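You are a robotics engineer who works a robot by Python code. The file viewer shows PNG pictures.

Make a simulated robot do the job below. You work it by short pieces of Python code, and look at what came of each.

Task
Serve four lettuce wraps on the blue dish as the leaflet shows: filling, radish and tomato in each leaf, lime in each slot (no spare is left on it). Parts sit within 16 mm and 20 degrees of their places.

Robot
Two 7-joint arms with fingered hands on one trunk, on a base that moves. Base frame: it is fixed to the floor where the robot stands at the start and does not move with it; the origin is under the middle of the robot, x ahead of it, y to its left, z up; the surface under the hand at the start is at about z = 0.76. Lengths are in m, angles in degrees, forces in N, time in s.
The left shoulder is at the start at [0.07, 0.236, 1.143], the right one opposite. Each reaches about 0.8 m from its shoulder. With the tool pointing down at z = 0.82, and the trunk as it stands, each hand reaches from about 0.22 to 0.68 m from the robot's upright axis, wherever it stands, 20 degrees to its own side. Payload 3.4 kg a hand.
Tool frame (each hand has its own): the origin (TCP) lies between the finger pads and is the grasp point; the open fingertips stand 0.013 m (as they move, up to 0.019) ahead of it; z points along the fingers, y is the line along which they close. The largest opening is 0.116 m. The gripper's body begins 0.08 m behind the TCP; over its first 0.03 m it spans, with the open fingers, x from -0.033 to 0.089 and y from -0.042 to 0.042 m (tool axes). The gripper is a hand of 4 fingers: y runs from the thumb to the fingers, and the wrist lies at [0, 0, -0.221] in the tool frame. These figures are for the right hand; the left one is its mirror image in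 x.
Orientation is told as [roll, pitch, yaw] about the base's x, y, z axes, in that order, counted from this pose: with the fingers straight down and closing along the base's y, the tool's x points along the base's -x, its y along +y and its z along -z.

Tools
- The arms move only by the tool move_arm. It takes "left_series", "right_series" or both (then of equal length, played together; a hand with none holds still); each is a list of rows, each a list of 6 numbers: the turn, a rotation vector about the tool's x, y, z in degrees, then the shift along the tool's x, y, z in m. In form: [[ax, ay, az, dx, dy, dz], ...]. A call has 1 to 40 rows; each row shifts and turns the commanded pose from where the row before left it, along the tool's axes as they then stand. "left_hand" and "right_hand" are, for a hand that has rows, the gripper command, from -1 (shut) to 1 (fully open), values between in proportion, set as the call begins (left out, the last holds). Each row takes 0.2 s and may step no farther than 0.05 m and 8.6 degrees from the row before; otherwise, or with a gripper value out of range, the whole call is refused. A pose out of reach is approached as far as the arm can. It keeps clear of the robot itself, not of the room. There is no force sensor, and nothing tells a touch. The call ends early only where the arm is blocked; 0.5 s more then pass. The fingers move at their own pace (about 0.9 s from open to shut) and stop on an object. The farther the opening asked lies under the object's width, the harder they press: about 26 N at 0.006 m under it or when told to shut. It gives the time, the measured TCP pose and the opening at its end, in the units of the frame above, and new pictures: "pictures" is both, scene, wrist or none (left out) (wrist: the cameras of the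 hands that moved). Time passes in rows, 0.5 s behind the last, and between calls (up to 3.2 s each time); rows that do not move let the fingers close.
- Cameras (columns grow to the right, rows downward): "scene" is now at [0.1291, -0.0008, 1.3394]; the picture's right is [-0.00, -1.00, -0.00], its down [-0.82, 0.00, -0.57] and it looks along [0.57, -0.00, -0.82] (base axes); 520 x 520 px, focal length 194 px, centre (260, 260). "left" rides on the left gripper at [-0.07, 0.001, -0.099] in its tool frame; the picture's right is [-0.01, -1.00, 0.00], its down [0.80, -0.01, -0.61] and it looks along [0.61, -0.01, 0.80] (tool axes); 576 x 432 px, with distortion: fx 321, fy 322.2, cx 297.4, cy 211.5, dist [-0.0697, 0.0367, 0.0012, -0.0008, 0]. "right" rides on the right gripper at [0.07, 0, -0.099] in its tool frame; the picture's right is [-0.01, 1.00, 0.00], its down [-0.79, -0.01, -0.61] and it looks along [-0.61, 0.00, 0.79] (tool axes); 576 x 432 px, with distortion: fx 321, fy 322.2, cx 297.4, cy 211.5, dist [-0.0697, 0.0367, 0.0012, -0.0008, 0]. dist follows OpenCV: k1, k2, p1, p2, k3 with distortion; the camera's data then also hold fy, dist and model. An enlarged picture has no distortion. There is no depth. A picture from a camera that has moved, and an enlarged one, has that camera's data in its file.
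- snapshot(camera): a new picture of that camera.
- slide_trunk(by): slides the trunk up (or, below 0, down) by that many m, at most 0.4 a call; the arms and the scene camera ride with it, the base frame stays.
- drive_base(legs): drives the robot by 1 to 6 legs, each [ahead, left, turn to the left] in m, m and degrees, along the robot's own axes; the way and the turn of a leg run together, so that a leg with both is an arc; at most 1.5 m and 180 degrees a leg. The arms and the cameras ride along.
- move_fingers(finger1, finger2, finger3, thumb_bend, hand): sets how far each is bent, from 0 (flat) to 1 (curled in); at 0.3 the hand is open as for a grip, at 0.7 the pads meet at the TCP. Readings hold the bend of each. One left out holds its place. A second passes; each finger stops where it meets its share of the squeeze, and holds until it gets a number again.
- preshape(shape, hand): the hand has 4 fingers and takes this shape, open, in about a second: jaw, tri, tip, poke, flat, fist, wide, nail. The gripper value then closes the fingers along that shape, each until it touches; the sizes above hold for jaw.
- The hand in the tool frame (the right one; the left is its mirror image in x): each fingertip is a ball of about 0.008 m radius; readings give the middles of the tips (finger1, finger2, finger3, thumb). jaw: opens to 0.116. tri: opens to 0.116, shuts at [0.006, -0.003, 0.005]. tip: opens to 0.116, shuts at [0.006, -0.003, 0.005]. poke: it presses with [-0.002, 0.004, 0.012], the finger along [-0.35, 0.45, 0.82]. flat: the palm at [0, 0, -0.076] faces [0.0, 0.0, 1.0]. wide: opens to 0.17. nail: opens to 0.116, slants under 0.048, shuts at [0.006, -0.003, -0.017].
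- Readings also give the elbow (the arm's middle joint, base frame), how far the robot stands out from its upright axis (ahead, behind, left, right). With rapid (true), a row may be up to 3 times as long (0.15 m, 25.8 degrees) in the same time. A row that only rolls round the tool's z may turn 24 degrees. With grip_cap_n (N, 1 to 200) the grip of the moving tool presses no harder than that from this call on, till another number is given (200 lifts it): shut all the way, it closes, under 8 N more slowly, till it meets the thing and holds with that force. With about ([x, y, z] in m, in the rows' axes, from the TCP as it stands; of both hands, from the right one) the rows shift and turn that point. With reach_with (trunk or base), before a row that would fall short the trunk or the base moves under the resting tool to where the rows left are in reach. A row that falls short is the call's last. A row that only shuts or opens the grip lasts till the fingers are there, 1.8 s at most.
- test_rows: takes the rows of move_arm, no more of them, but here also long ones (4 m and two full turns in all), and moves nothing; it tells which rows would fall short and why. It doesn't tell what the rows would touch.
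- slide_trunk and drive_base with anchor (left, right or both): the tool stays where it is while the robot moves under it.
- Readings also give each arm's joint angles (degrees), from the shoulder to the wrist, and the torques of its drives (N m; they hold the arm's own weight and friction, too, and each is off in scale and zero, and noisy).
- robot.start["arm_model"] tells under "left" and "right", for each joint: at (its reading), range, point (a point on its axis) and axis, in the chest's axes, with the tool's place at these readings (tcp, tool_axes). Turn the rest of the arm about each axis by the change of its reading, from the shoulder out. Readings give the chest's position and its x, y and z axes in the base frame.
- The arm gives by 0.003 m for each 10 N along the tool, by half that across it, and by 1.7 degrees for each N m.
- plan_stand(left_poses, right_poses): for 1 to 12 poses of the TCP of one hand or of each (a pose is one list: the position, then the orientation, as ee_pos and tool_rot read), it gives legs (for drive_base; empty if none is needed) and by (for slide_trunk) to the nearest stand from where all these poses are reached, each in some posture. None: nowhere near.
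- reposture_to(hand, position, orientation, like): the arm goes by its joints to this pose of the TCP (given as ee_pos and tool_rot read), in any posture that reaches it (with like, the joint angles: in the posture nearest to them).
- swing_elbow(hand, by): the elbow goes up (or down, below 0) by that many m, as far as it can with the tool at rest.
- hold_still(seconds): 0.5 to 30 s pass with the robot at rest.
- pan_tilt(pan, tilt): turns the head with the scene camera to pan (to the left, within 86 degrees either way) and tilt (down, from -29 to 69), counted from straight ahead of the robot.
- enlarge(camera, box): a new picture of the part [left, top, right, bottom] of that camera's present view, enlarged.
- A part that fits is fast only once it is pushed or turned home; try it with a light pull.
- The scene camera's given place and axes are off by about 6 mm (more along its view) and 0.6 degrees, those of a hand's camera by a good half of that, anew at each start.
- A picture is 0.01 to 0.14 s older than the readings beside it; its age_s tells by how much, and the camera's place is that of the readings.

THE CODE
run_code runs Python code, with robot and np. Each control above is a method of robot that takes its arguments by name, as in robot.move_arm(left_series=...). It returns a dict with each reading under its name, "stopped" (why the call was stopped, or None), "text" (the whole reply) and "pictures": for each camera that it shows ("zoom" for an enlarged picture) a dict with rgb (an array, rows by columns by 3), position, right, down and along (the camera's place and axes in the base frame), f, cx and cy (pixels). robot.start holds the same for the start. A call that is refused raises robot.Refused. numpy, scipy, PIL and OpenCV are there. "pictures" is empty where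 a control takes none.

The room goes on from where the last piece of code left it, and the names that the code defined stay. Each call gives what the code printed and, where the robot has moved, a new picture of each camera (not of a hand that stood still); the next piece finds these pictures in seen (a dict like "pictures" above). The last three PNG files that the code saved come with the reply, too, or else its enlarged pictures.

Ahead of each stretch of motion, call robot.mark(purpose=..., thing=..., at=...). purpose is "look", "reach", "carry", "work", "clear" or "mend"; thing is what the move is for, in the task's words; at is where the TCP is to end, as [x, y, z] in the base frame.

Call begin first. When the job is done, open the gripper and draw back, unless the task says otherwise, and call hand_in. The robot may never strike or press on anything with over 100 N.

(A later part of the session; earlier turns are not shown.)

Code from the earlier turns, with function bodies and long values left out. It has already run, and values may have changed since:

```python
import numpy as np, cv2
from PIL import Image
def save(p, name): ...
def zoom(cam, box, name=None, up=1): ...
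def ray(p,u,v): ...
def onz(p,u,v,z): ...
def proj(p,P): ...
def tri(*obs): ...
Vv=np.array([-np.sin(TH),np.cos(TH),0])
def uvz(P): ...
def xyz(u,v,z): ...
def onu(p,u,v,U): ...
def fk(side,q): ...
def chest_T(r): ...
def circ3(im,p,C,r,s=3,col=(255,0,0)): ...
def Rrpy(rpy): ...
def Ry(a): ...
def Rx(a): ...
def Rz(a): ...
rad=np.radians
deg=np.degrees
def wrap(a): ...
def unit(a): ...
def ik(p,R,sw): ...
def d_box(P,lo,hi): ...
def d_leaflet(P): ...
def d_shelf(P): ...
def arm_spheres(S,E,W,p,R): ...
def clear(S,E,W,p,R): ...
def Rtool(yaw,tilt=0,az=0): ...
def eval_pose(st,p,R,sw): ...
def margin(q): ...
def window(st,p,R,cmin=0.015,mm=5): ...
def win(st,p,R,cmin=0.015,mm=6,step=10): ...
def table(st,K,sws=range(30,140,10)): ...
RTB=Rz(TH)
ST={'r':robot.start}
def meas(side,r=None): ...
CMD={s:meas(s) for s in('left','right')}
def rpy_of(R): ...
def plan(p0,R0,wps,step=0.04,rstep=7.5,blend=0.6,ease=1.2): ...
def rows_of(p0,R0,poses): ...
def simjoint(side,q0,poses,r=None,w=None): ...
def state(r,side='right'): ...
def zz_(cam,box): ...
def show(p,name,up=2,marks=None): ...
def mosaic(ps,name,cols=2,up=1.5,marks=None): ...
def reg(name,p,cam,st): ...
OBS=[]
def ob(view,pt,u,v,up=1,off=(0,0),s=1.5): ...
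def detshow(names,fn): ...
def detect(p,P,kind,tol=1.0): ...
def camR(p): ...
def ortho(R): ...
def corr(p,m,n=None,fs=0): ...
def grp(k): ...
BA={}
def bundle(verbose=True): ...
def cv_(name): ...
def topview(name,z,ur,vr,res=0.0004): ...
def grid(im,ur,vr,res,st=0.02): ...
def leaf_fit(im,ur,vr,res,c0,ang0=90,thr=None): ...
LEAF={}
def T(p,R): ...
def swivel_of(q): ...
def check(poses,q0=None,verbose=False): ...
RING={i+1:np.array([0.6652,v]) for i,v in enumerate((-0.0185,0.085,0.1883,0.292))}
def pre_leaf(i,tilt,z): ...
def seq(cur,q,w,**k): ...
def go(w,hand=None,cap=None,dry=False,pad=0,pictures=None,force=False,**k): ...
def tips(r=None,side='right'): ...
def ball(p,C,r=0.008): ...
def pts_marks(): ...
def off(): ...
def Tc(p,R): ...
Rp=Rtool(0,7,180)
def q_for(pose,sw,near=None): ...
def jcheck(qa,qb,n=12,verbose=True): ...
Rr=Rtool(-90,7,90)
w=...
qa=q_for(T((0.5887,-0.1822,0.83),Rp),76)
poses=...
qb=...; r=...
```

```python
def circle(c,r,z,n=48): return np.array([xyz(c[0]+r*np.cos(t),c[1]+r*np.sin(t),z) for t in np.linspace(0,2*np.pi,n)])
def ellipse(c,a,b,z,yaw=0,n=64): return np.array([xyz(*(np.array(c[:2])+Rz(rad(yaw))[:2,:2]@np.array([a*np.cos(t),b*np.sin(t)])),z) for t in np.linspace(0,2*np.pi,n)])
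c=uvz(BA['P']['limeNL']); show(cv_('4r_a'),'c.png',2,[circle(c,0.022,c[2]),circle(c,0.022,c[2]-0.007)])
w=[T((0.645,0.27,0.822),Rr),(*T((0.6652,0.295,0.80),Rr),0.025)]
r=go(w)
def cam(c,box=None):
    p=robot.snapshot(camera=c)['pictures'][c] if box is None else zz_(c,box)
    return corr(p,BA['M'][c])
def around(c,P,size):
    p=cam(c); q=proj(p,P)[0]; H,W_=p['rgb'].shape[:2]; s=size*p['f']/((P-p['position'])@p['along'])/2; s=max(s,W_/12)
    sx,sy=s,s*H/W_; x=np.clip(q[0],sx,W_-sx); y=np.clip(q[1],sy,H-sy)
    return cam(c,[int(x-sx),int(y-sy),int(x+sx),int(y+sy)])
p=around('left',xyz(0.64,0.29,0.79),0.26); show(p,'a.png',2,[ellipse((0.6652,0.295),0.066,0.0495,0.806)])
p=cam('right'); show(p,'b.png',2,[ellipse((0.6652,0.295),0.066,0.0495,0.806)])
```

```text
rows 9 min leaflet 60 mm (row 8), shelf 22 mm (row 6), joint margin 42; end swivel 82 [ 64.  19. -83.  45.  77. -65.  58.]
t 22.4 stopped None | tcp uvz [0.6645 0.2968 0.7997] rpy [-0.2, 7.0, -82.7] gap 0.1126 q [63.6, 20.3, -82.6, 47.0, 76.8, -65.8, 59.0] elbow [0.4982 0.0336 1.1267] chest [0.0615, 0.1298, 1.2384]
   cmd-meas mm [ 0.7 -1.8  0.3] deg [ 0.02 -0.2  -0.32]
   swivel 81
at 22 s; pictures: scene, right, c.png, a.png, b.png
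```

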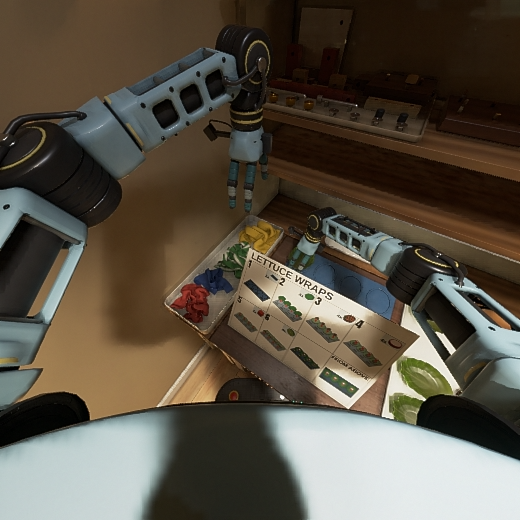

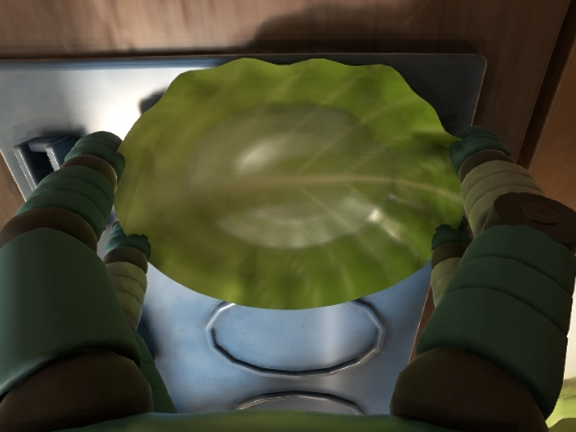

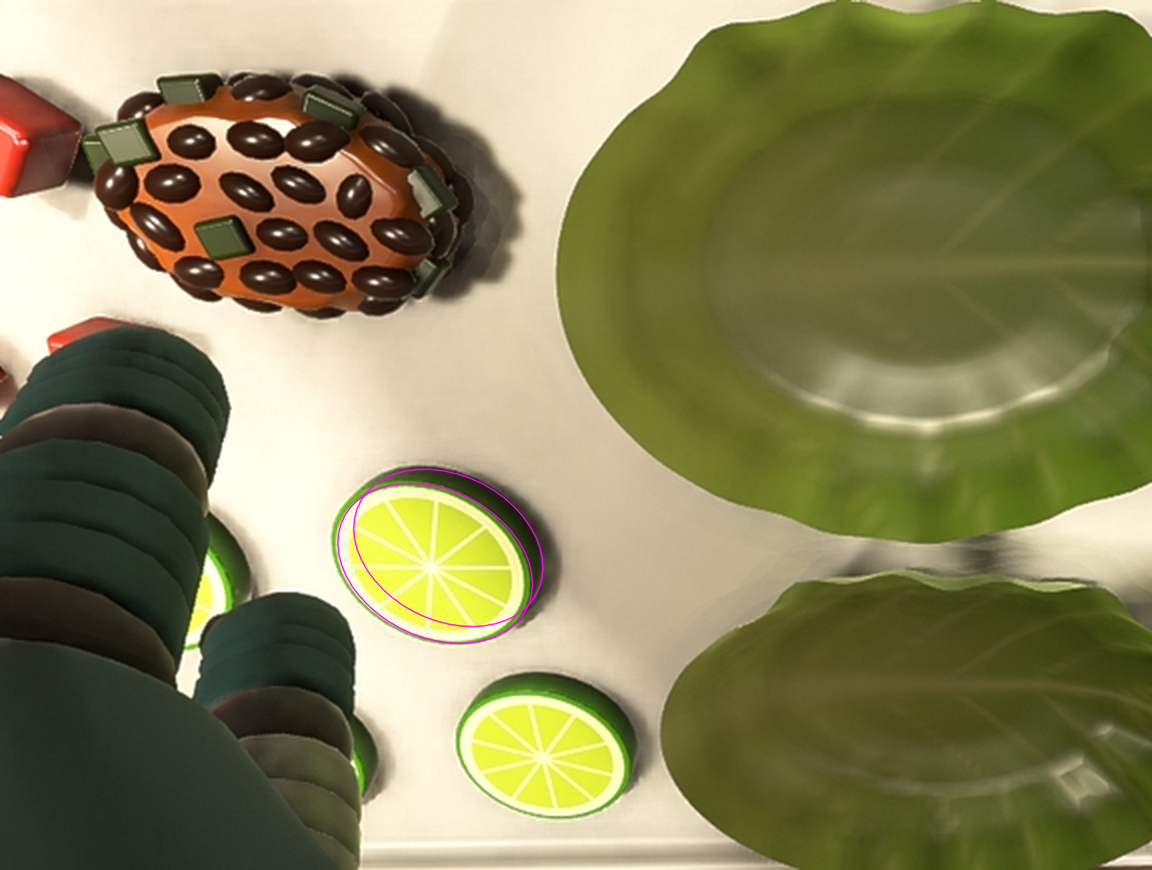

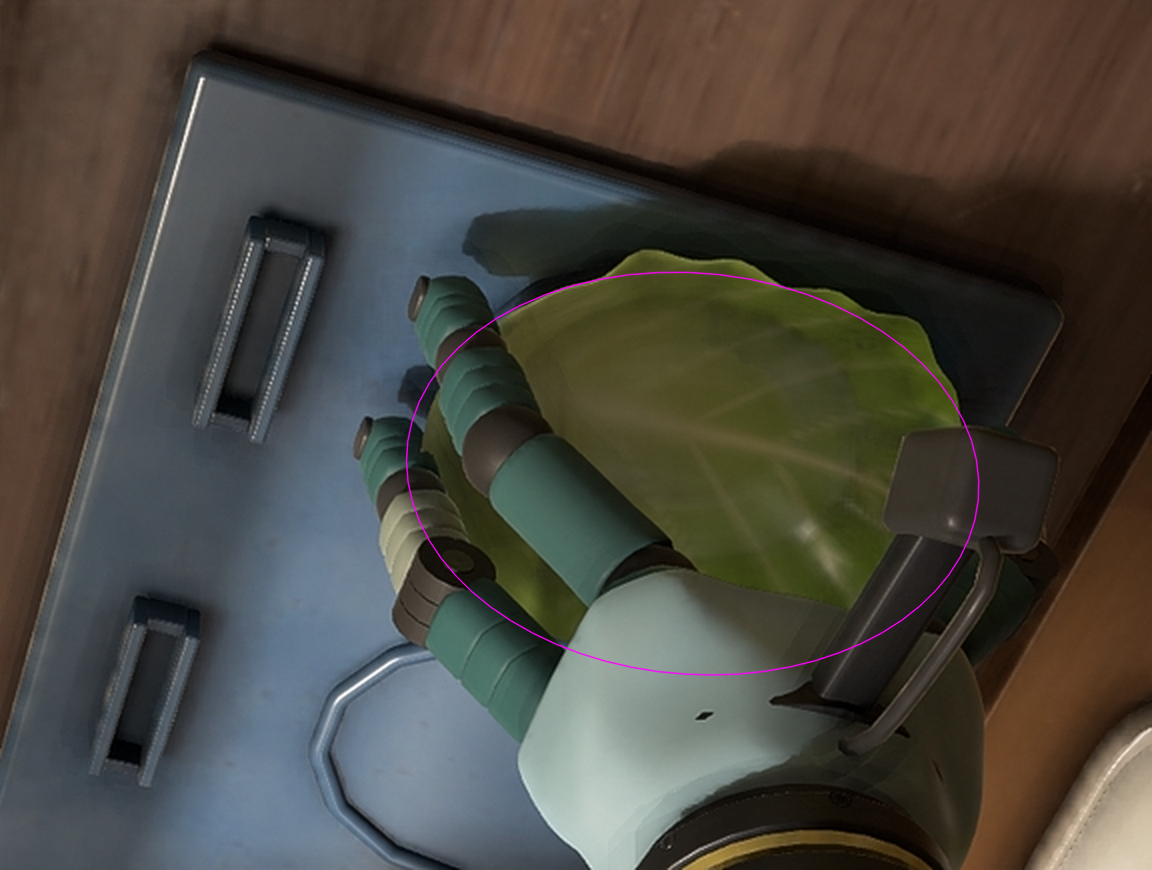

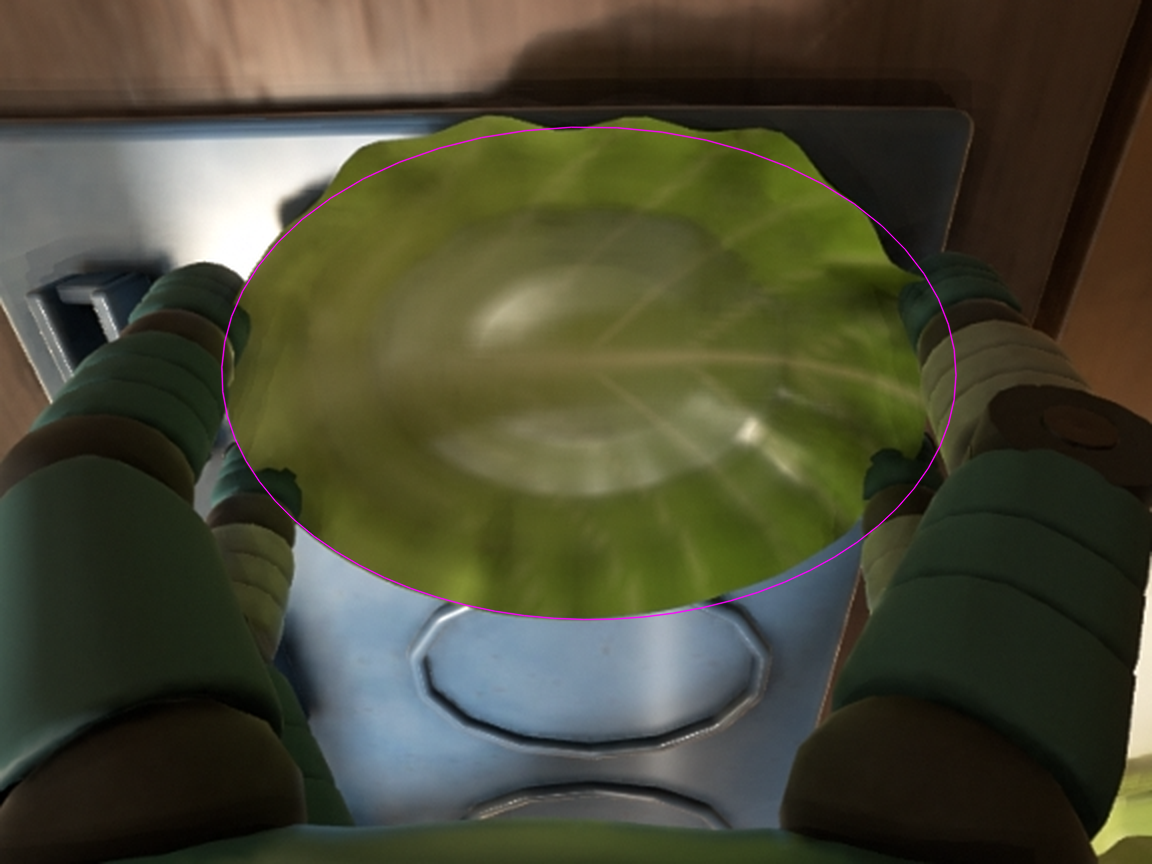

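```python
OBS[:]=[o for o in OBS if not o[0].startswith('4r')]
ob('4r_a','limeNL',432,567,2,s=1); ob('4r_a','limeFL',542,758,2,s=1); ob('4r_a','green4',222,237,2,s=1.5)
def gv(gap,full=0.17): return 2*gap/full-1
r=go([(*Tc((0.666,0.295,0.7885),Rr),0.012)])
def ret_path(rg,Rr,lf,ztop=0.83):
    Rl=Rtool(LEAF[lf][2]-90); v=RING[rg][1]; u=LEAF[lf][0]
    w=[(*Tc((0.665,v,0.815),Rr),0.025)]
    if rg>1: w+=[T((0.635,v-0.04,0.832),Rtool(-85,3,90)),T((0.61,-0.04,0.84),Rtool(-40))]
    else: w+=[T((0.62,-0.07,0.835),Rtool(-60))]
    w+=[T((min(u,0.64)+(0.02 if u<0.5 else 0),LEAF[lf][1]+0.005,0.835),Rl),(*T((*LEAF[lf][:2],0.812),Rl),0.025)]
    return w,Rl
w,Rl=ret_path(4,Rr,2); go(w,dry=True)
robot.mark(purpose='clear',thing='lettuce leaf',at=list(w[0][0]))
r=go([CMD['right']],hand=gv(0.142),pad=1,ease=0.01); print(r['right_fingertips'])
show(cam('right'),'a.png',2,[ellipse((0.6652,0.295),0.066,0.0495,0.794)])
```

```text
rows 3 min leaflet 53 mm (row 2), shelf 27 mm (row 0), joint margin 41; end swivel 81 [ 63.  19. -82.  43.  77. -64.  57.]
t 23.4 stopped None | tcp uvz [0.6661 0.294  0.793 ] rpy [-0.1, 7.1, -82.7] gap 0.1125 q [62.8, 19.7, -82.2, 44.9, 76.8, -64.7, 57.6] elbow [0.4969 0.0361 1.1198] chest [0.0591, 0.1292, 1.2409]
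   cmd-meas mm [ 0.6 -0.8 -4.2] deg [-0.09 -0.11 -0.31]
   swivel 81
rows 18 min leaflet 58 mm (row 0), shelf 18 mm (row 1), joint margin 23; end swivel 136 [  47.  112. -105.  121.   71.  -35.  -39.]
NOT MOVED: every row is in reach
rows 2 min leaflet 53 mm (row 1), shelf 34 mm (row 1), joint margin 39; end swivel 81 [ 63.  18. -82.  41.  77. -64.  56.]
t 25.5 stopped None | tcp uvz [0.6654 0.2933 0.7894] rpy [-0.1, 7.0, -82.7] gap 0.1413 q [62.5, 19.7, -82.4, 45.0, 76.6, -64.5, 57.7] elbow [0.4968 0.0328 1.1184] chest [0.062, 0.1297, 1.24]
   cmd-meas mm [ 1.3 -0.1 -0.6] deg [ 0.01 -0.1  -0.31]
   swivel 81
[[0.0194, 0.0798, -0.0043], [-0.0184, 0.0791, -0.0026], [-0.0186, -0.0793, -0.0037], [0.019, -0.0801, -0.0033]]
at 25 s; pictures: scene, right, a.png
```

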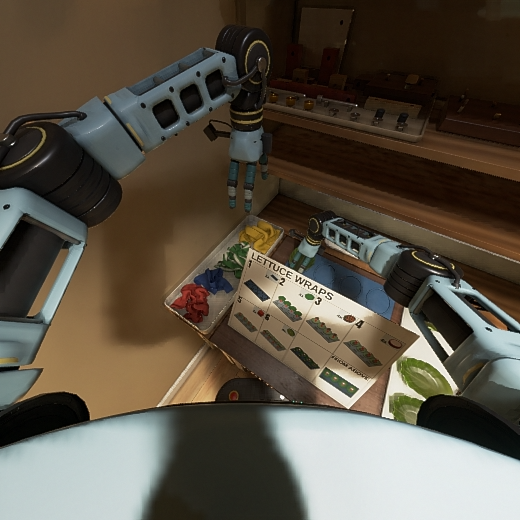

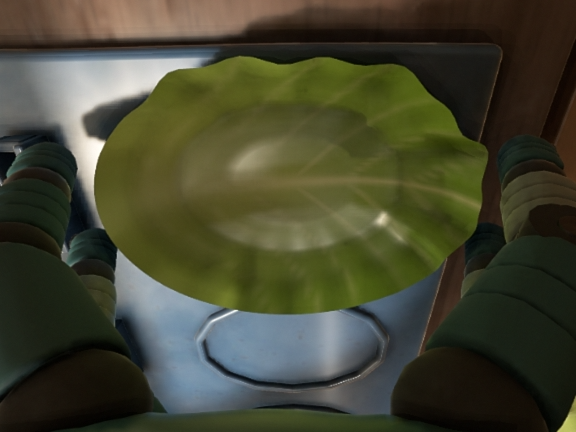

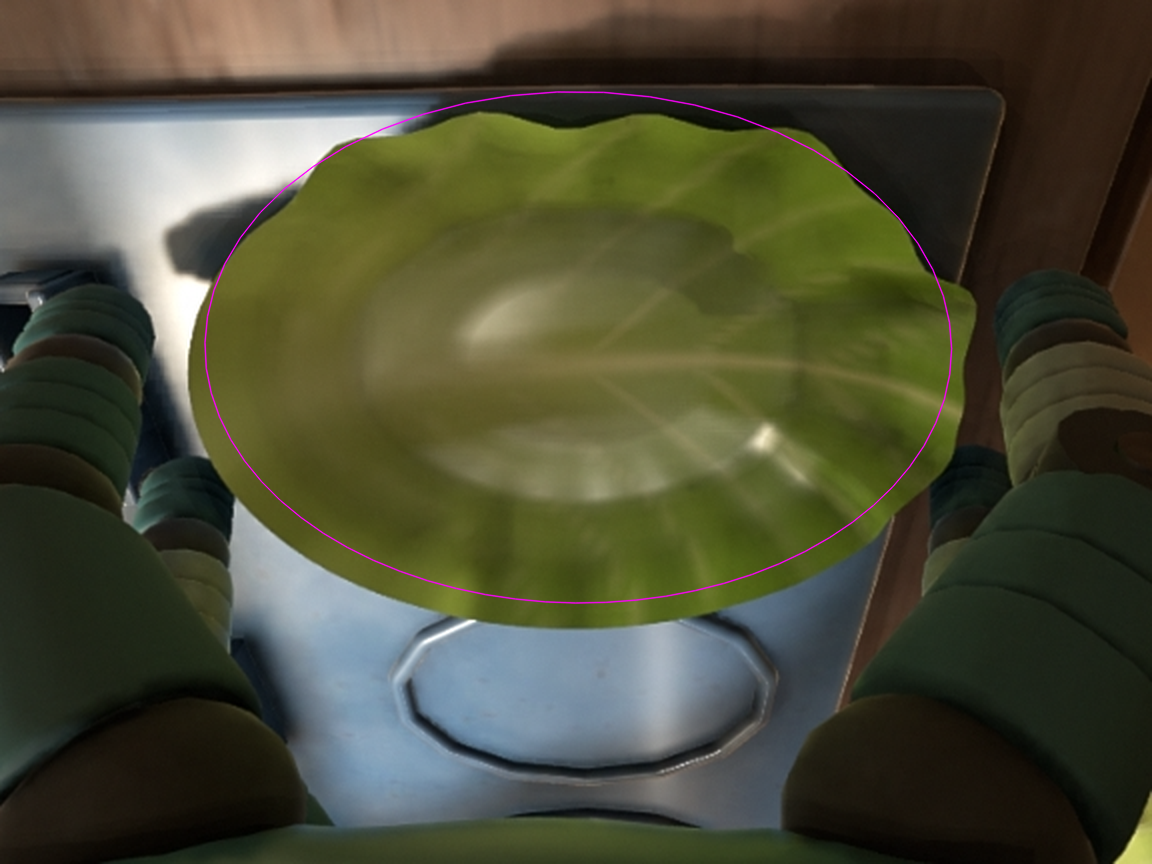

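```python
def ret_path(rg,Rr,lf):
    Rl=Rtool(LEAF[lf][2]-90); v=meas('right')[0]@Vv; u=LEAF[lf][0]
    w=[(*Tc((0.663,v,0.816),Rr),0.02)]
    if rg>1: w+=[T((0.63,v-0.04,0.834),Rtool(-85,3,90)),T((0.61,-0.04,0.84),Rtool(-40))]
    else: w+=[T((0.62,-0.07,0.835),Rtool(-60))]
    w+=[T((min(u,0.64)+(0.02 if u<0.5 else 0),LEAF[lf][1]+0.005,0.835),Rl),(*T((*LEAF[lf][:2],0.81),Rl),0.025)]
    return w,Rl
w,Rl=ret_path(4,Rr,2)
robot.mark(purpose='reach',thing='lettuce leaf',at=list(xyz(*LEAF[2][:2],0.786)))
r=go(w,blend=0.45)
p=around('left',xyz(0.65,0.27,0.79),0.24); pl=p; show(p,'a.png',2,[ellipse((0.6652,0.292),0.066,0.0495,0.799)])
ps=around('scene',xyz(0.65,0.25,0.79),0.3); show(ps,'b.png',2,[ellipse((0.6652,0.292),0.066,0.0495,0.799)])
p=cam('right'); show(p,'c.png',2,[ellipse(LEAF[2],0.066,0.0495,0.792,LEAF[2][2])])
```

```text
rows 18 min leaflet 58 mm (row 0), shelf 15 mm (row 1), joint margin 22; end swivel 137 [  47.  112. -106.  121.   70.  -35.  -38.]
t 30.4 stopped None | tcp uvz [ 0.4787 -0.1854  0.8104] rpy [0.0, 0.0, 5.6] gap 0.1413 q [47.3, 112.2, -106.0, 121.5, 69.0, -34.6, -37.7] elbow [ 0.3494 -0.2959  1.2894] chest [0.0607, 0.1277, 1.2413]
   cmd-meas mm [ 1.3  0.1 -0.4] deg [0.   0.   0.06]
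   swivel 137
at 30 s; pictures: scene, right, a.png, b.png, c.png
```

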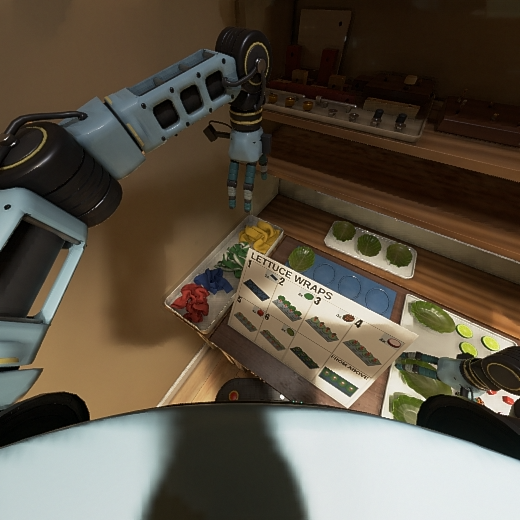

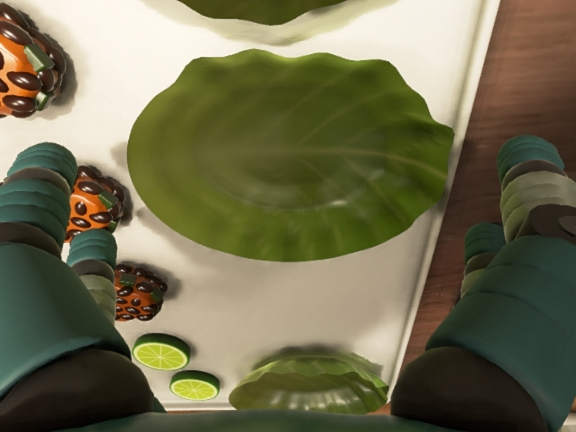

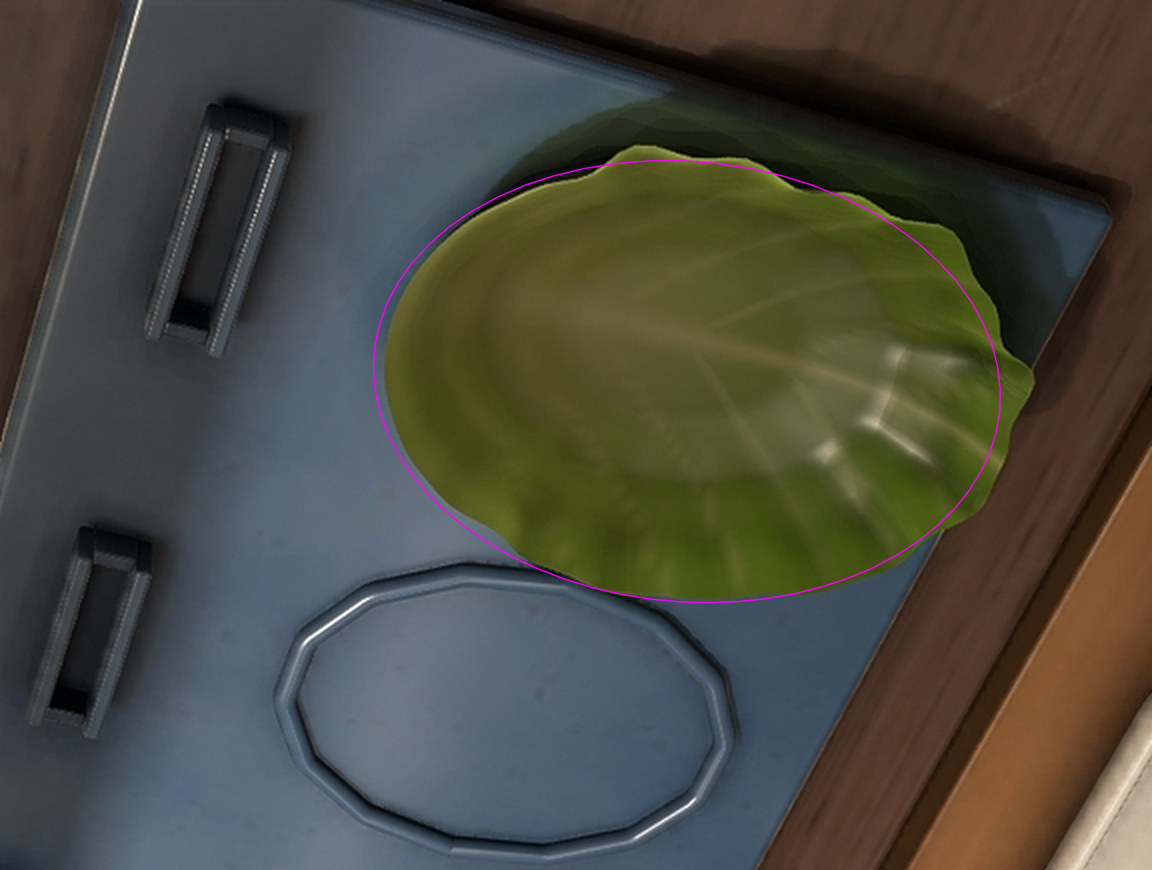

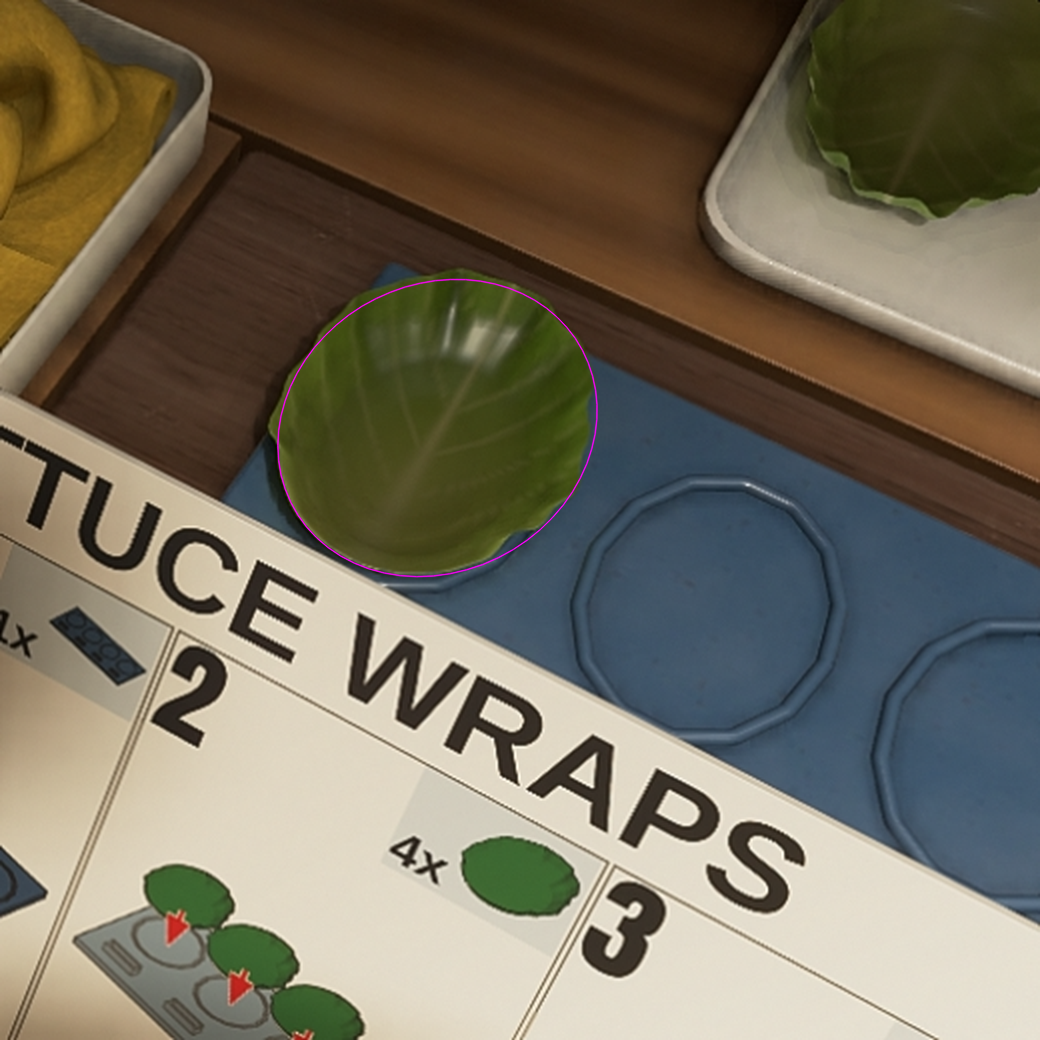

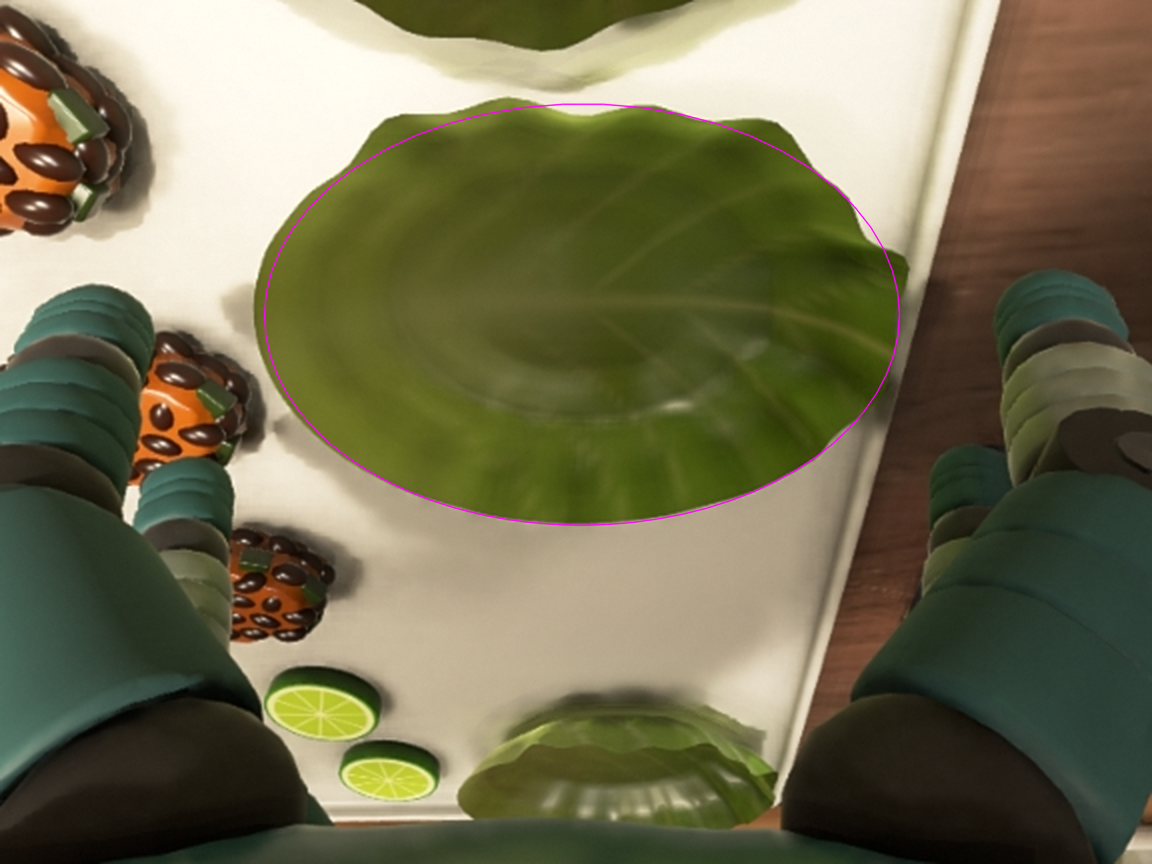

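```python
V5={'r_a':zz_('right',[0,0,200,340]),'l_tray':zz_('left',[160,280,290,385])}
for k,p in V5.items(): reg('5'+k,p,{'s':'scene','r':'right','l':'left'}[k[0]],5)
sd=bundle(False)
ur=(0.32,0.63);vr=(-0.41,-0.24)
ims=[grid(topview(n,0.784,ur,vr,0.0003),ur,vr,0.0003,0.01) for n in ('zR','2l_a','zT')]
Image.fromarray(np.concatenate(ims,1)).save('a.png')
```

```text
at 30 s; pictures: a.png
```

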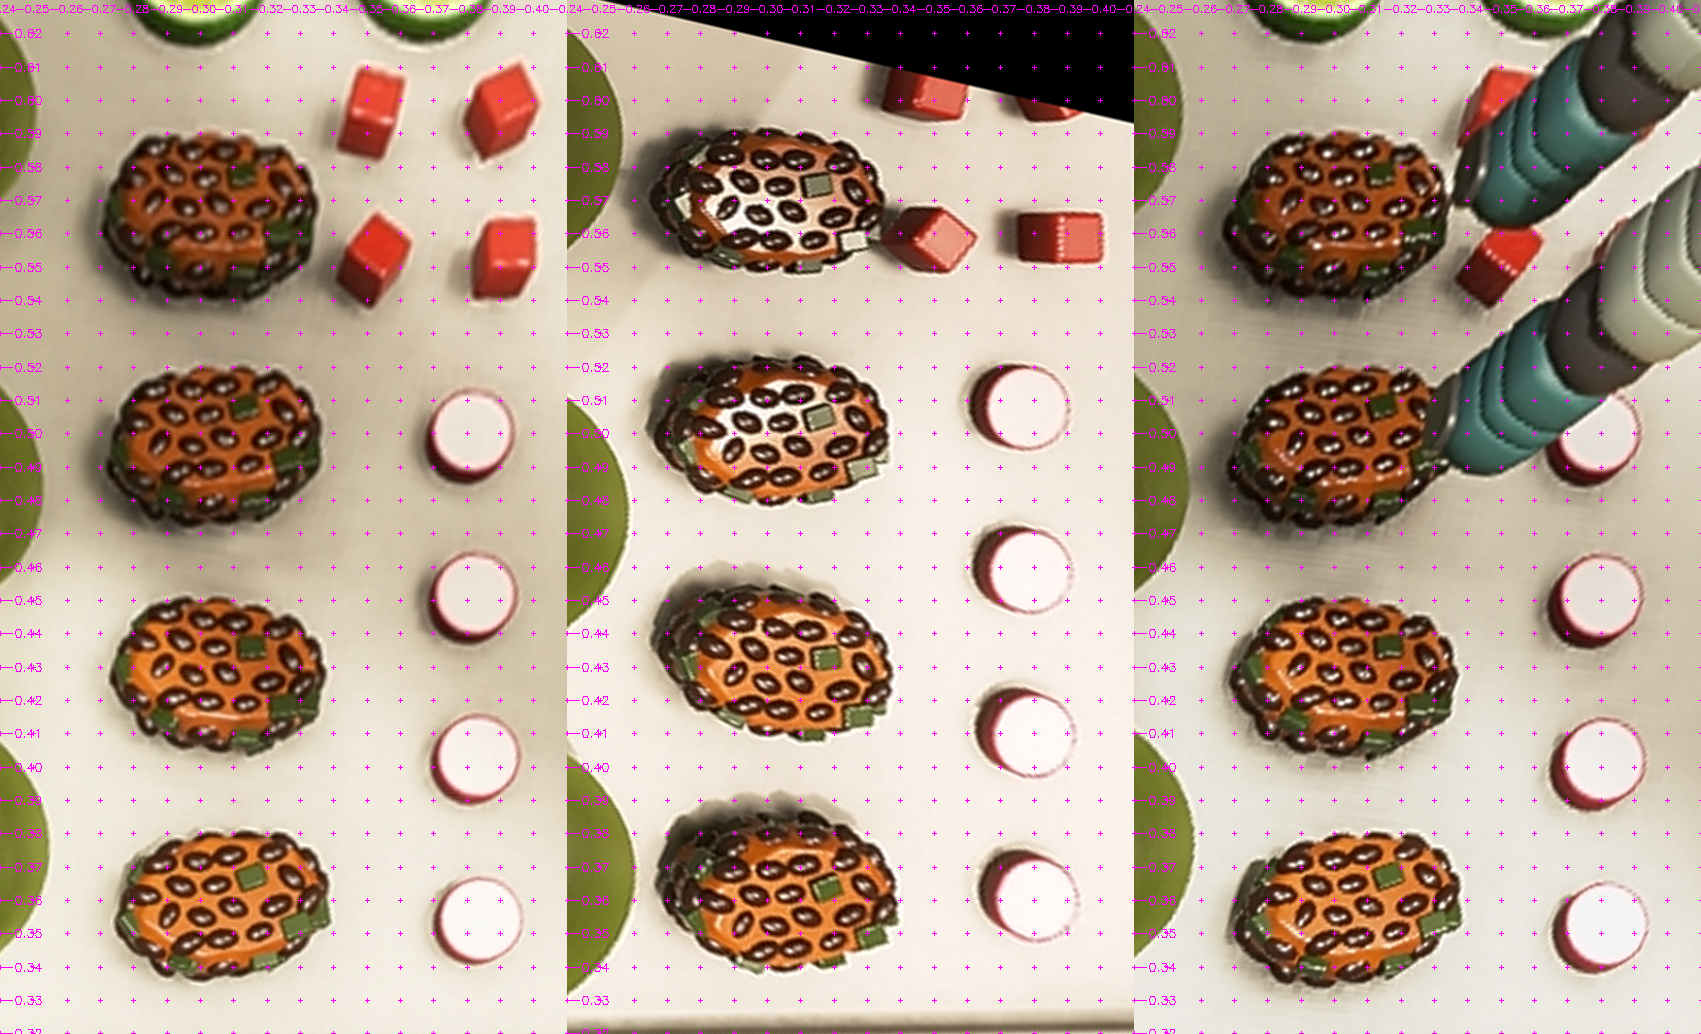

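```python
def grip_leaf(lf):
    Rl=Rtool(LEAF[lf][2]-90)
    r=go([(*Tc((*LEAF[lf][:2],0.7865),Rl),0.015)],hand=gv(0.135))
    r=go([CMD['right']],hand=-1,cap=4,pad=3,ease=0.01); print(r['right_fingertips'])
    return Rl
Rl=grip_leaf(2)
def carry_leaf(lf,rg,dv,dry=False):
    Rl=Rtool(LEAF[lf][2]-90); Rr=Rtool(-90); v=RING[rg][1]+dv; p=uvz(meas('right')[0])
    w=[(*Tc((min(p[0],0.69),p[1],0.812),Rl),0.02)]
    if p[0]<0.6: w+=[T((p[0]+0.03,p[1],0.83),Rl)]
    if rg>1: w+=[T((0.61,-0.06,0.835),Rtool(-55)),T((0.64,v-0.035,0.828),Rr)]
    else: w+=[T((0.635,-0.09,0.828),Rtool(-70))]
    w+=[(*T((0.6645,v-0.003,0.812),Rr),0.025),(*T((0.6652,v,0.803),Rr),0.015)]
    robot.mark(purpose='carry',thing='lettuce leaf to the blue dish',at=list(xyz(0.6652,v,0.793)))
    return go(w,blend=0.45,dry=dry)
carry_leaf(2,3,0.0,True)
```

```text
rows 3 min leaflet 120 mm (row 0), shelf 182 mm (row 0), joint margin 24; end swivel 139 [  47.  107. -108.  117.   67.  -32.  -35.]
t 31.4 stopped None | tcp uvz [ 0.4805 -0.1846  0.7875] rpy [0.0, 0.0, 5.6] gap 0.1344 q [46.7, 107.6, -108.1, 117.7, 66.4, -31.9, -34.6] elbow [ 0.365  -0.2905  1.2734] chest [0.0608, 0.1277, 1.2413]
   cmd-meas mm [ 0.9 -0.7 -1.4] deg [0.   0.   0.06]
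   swivel 139
rows 4 min leaflet 120 mm (row 0), shelf 186 mm (row 0), joint margin 27; end swivel 139 [  47.  107. -108.  117.   67.  -32.  -35.]
t 32.7 stopped None | tcp uvz [ 0.4803 -0.1846  0.788 ] rpy [0.0, 0.0, 5.6] gap 0.1181 q [46.7, 107.7, -108.1, 117.8, 66.4, -31.9, -34.6] elbow [ 0.365  -0.2905  1.2734] chest [0.0605, 0.1278, 1.2413]
   cmd-meas mm [ 1.1 -0.7 -1.9] deg [0.   0.   0.06]
   swivel 139
[[0.0191, 0.0706, 0.0025], [-0.0194, 0.0697, 0.0028], [-0.0196, -0.0648, 0.0048], [0.0195, -0.0647, 0.0049]]
rows 19 min leaflet 75 mm (row 6), shelf 16 mm (row 16), joint margin 24; end swivel 89 [ 63.  38. -87.  67.  75. -70.  63.]
NOT MOVED: every row is in reach
at 33 s; pictures: scene, right
```

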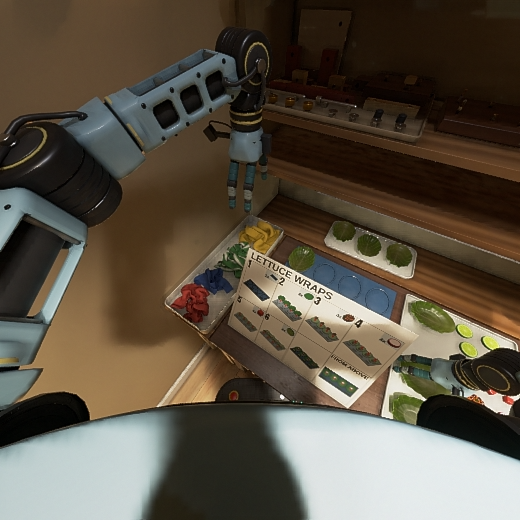

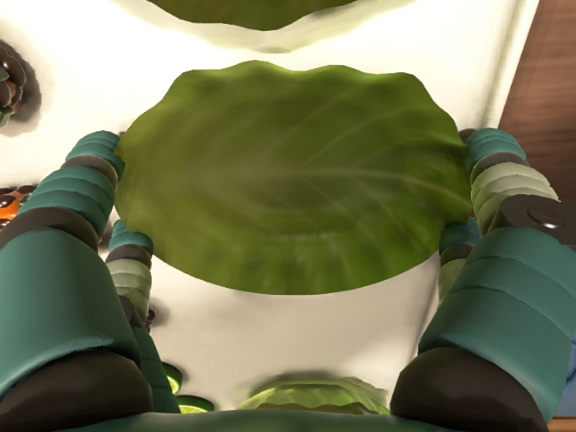

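```python
r=carry_leaf(2,3,0.0); print(r['right_fingertips'])
pz=meas('right')[0][2]
show(cam('right'),'a.png',1.5,[ellipse(RING[3],0.064,0.051,pz+0.006)])
show(around('left',xyz(0.65,0.22,0.79),0.28),'b.png',1.5,[ellipse(RING[3],0.064,0.051,pz+0.006)])
```

```text
rows 19 min leaflet 75 mm (row 6), shelf 16 mm (row 16), joint margin 24; end swivel 89 [ 63.  38. -87.  67.  75. -70.  63.]
t 37.1 stopped None | tcp uvz [0.6664 0.1886 0.8019] rpy [-0.3, 0.0, -83.1] gap 0.0289 q [63.7, 39.1, -87.2, 68.1, 75.8, -69.7, 64.0] elbow [ 0.5141 -0.0539  1.1382] chest [0.0613, 0.1282, 1.2386]
   cmd-meas mm [-1.2 -0.3  1.1] deg [ 0.04 -0.3   0.1 ]
   swivel 89
[[0.0188, 0.027, 0.0055], [-0.0191, 0.0269, 0.005], [-0.0186, -0.0289, 0.0053], [0.0178, -0.0197, 0.0054]]
at 38 s; pictures: scene, right, a.png, b.png
```

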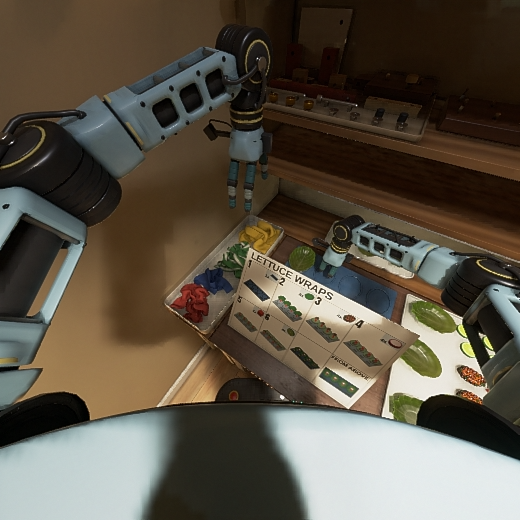

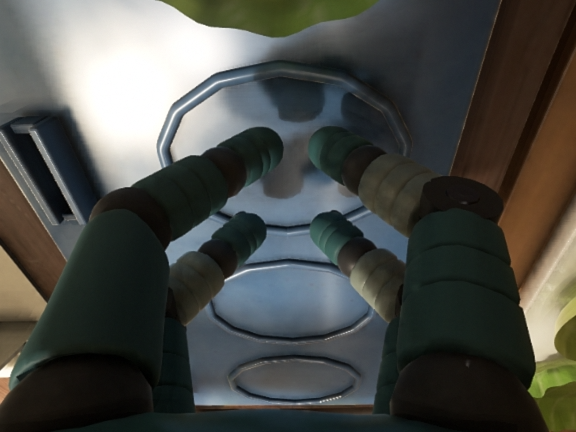

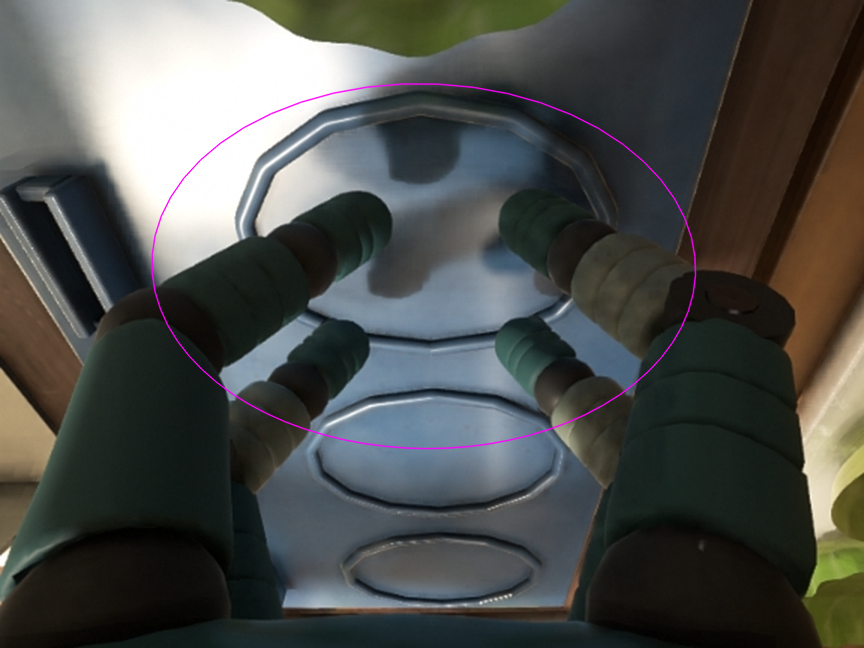

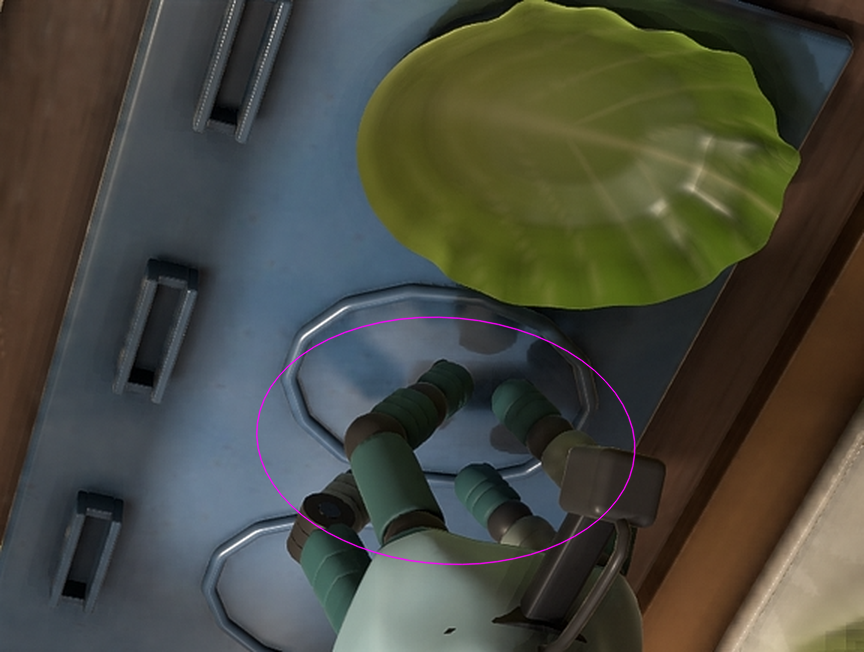

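```python
p=around('scene',xyz(0.48,-0.2,0.79),0.3); 
mk=[ellipse(LEAF[i],0.066,0.0495,0.793,LEAF[i][2]) for i in(1,2,4)]
show(p,'a.png',2,mk)
p2=around('left',xyz(0.48,-0.2,0.79),0.3); show(p2,'b.png',2,mk)
ur=(0.38,0.58);vr=(-0.30,-0.08)
Image.fromarray(np.concatenate([grid(topview(x,0.793,ur,vr,0.0003),ur,vr,0.0003,0.01) for x in (p,p2)],1)).save('c.png')
for x in (p,p2): print(leaf_fit(topview(x,0.793,ur,vr,0.0005),ur,vr,0.0005,LEAF[2][:2]))
```

```text
(array([-0.1433, -1.6252, 68.9289,  1.6389,  0.5011]), 4)
(array([-0.5798, -2.8349, 68.7937,  2.9138,  0.905 ]), 3)
at 38 s; pictures: a.png, b.png, c.png
```

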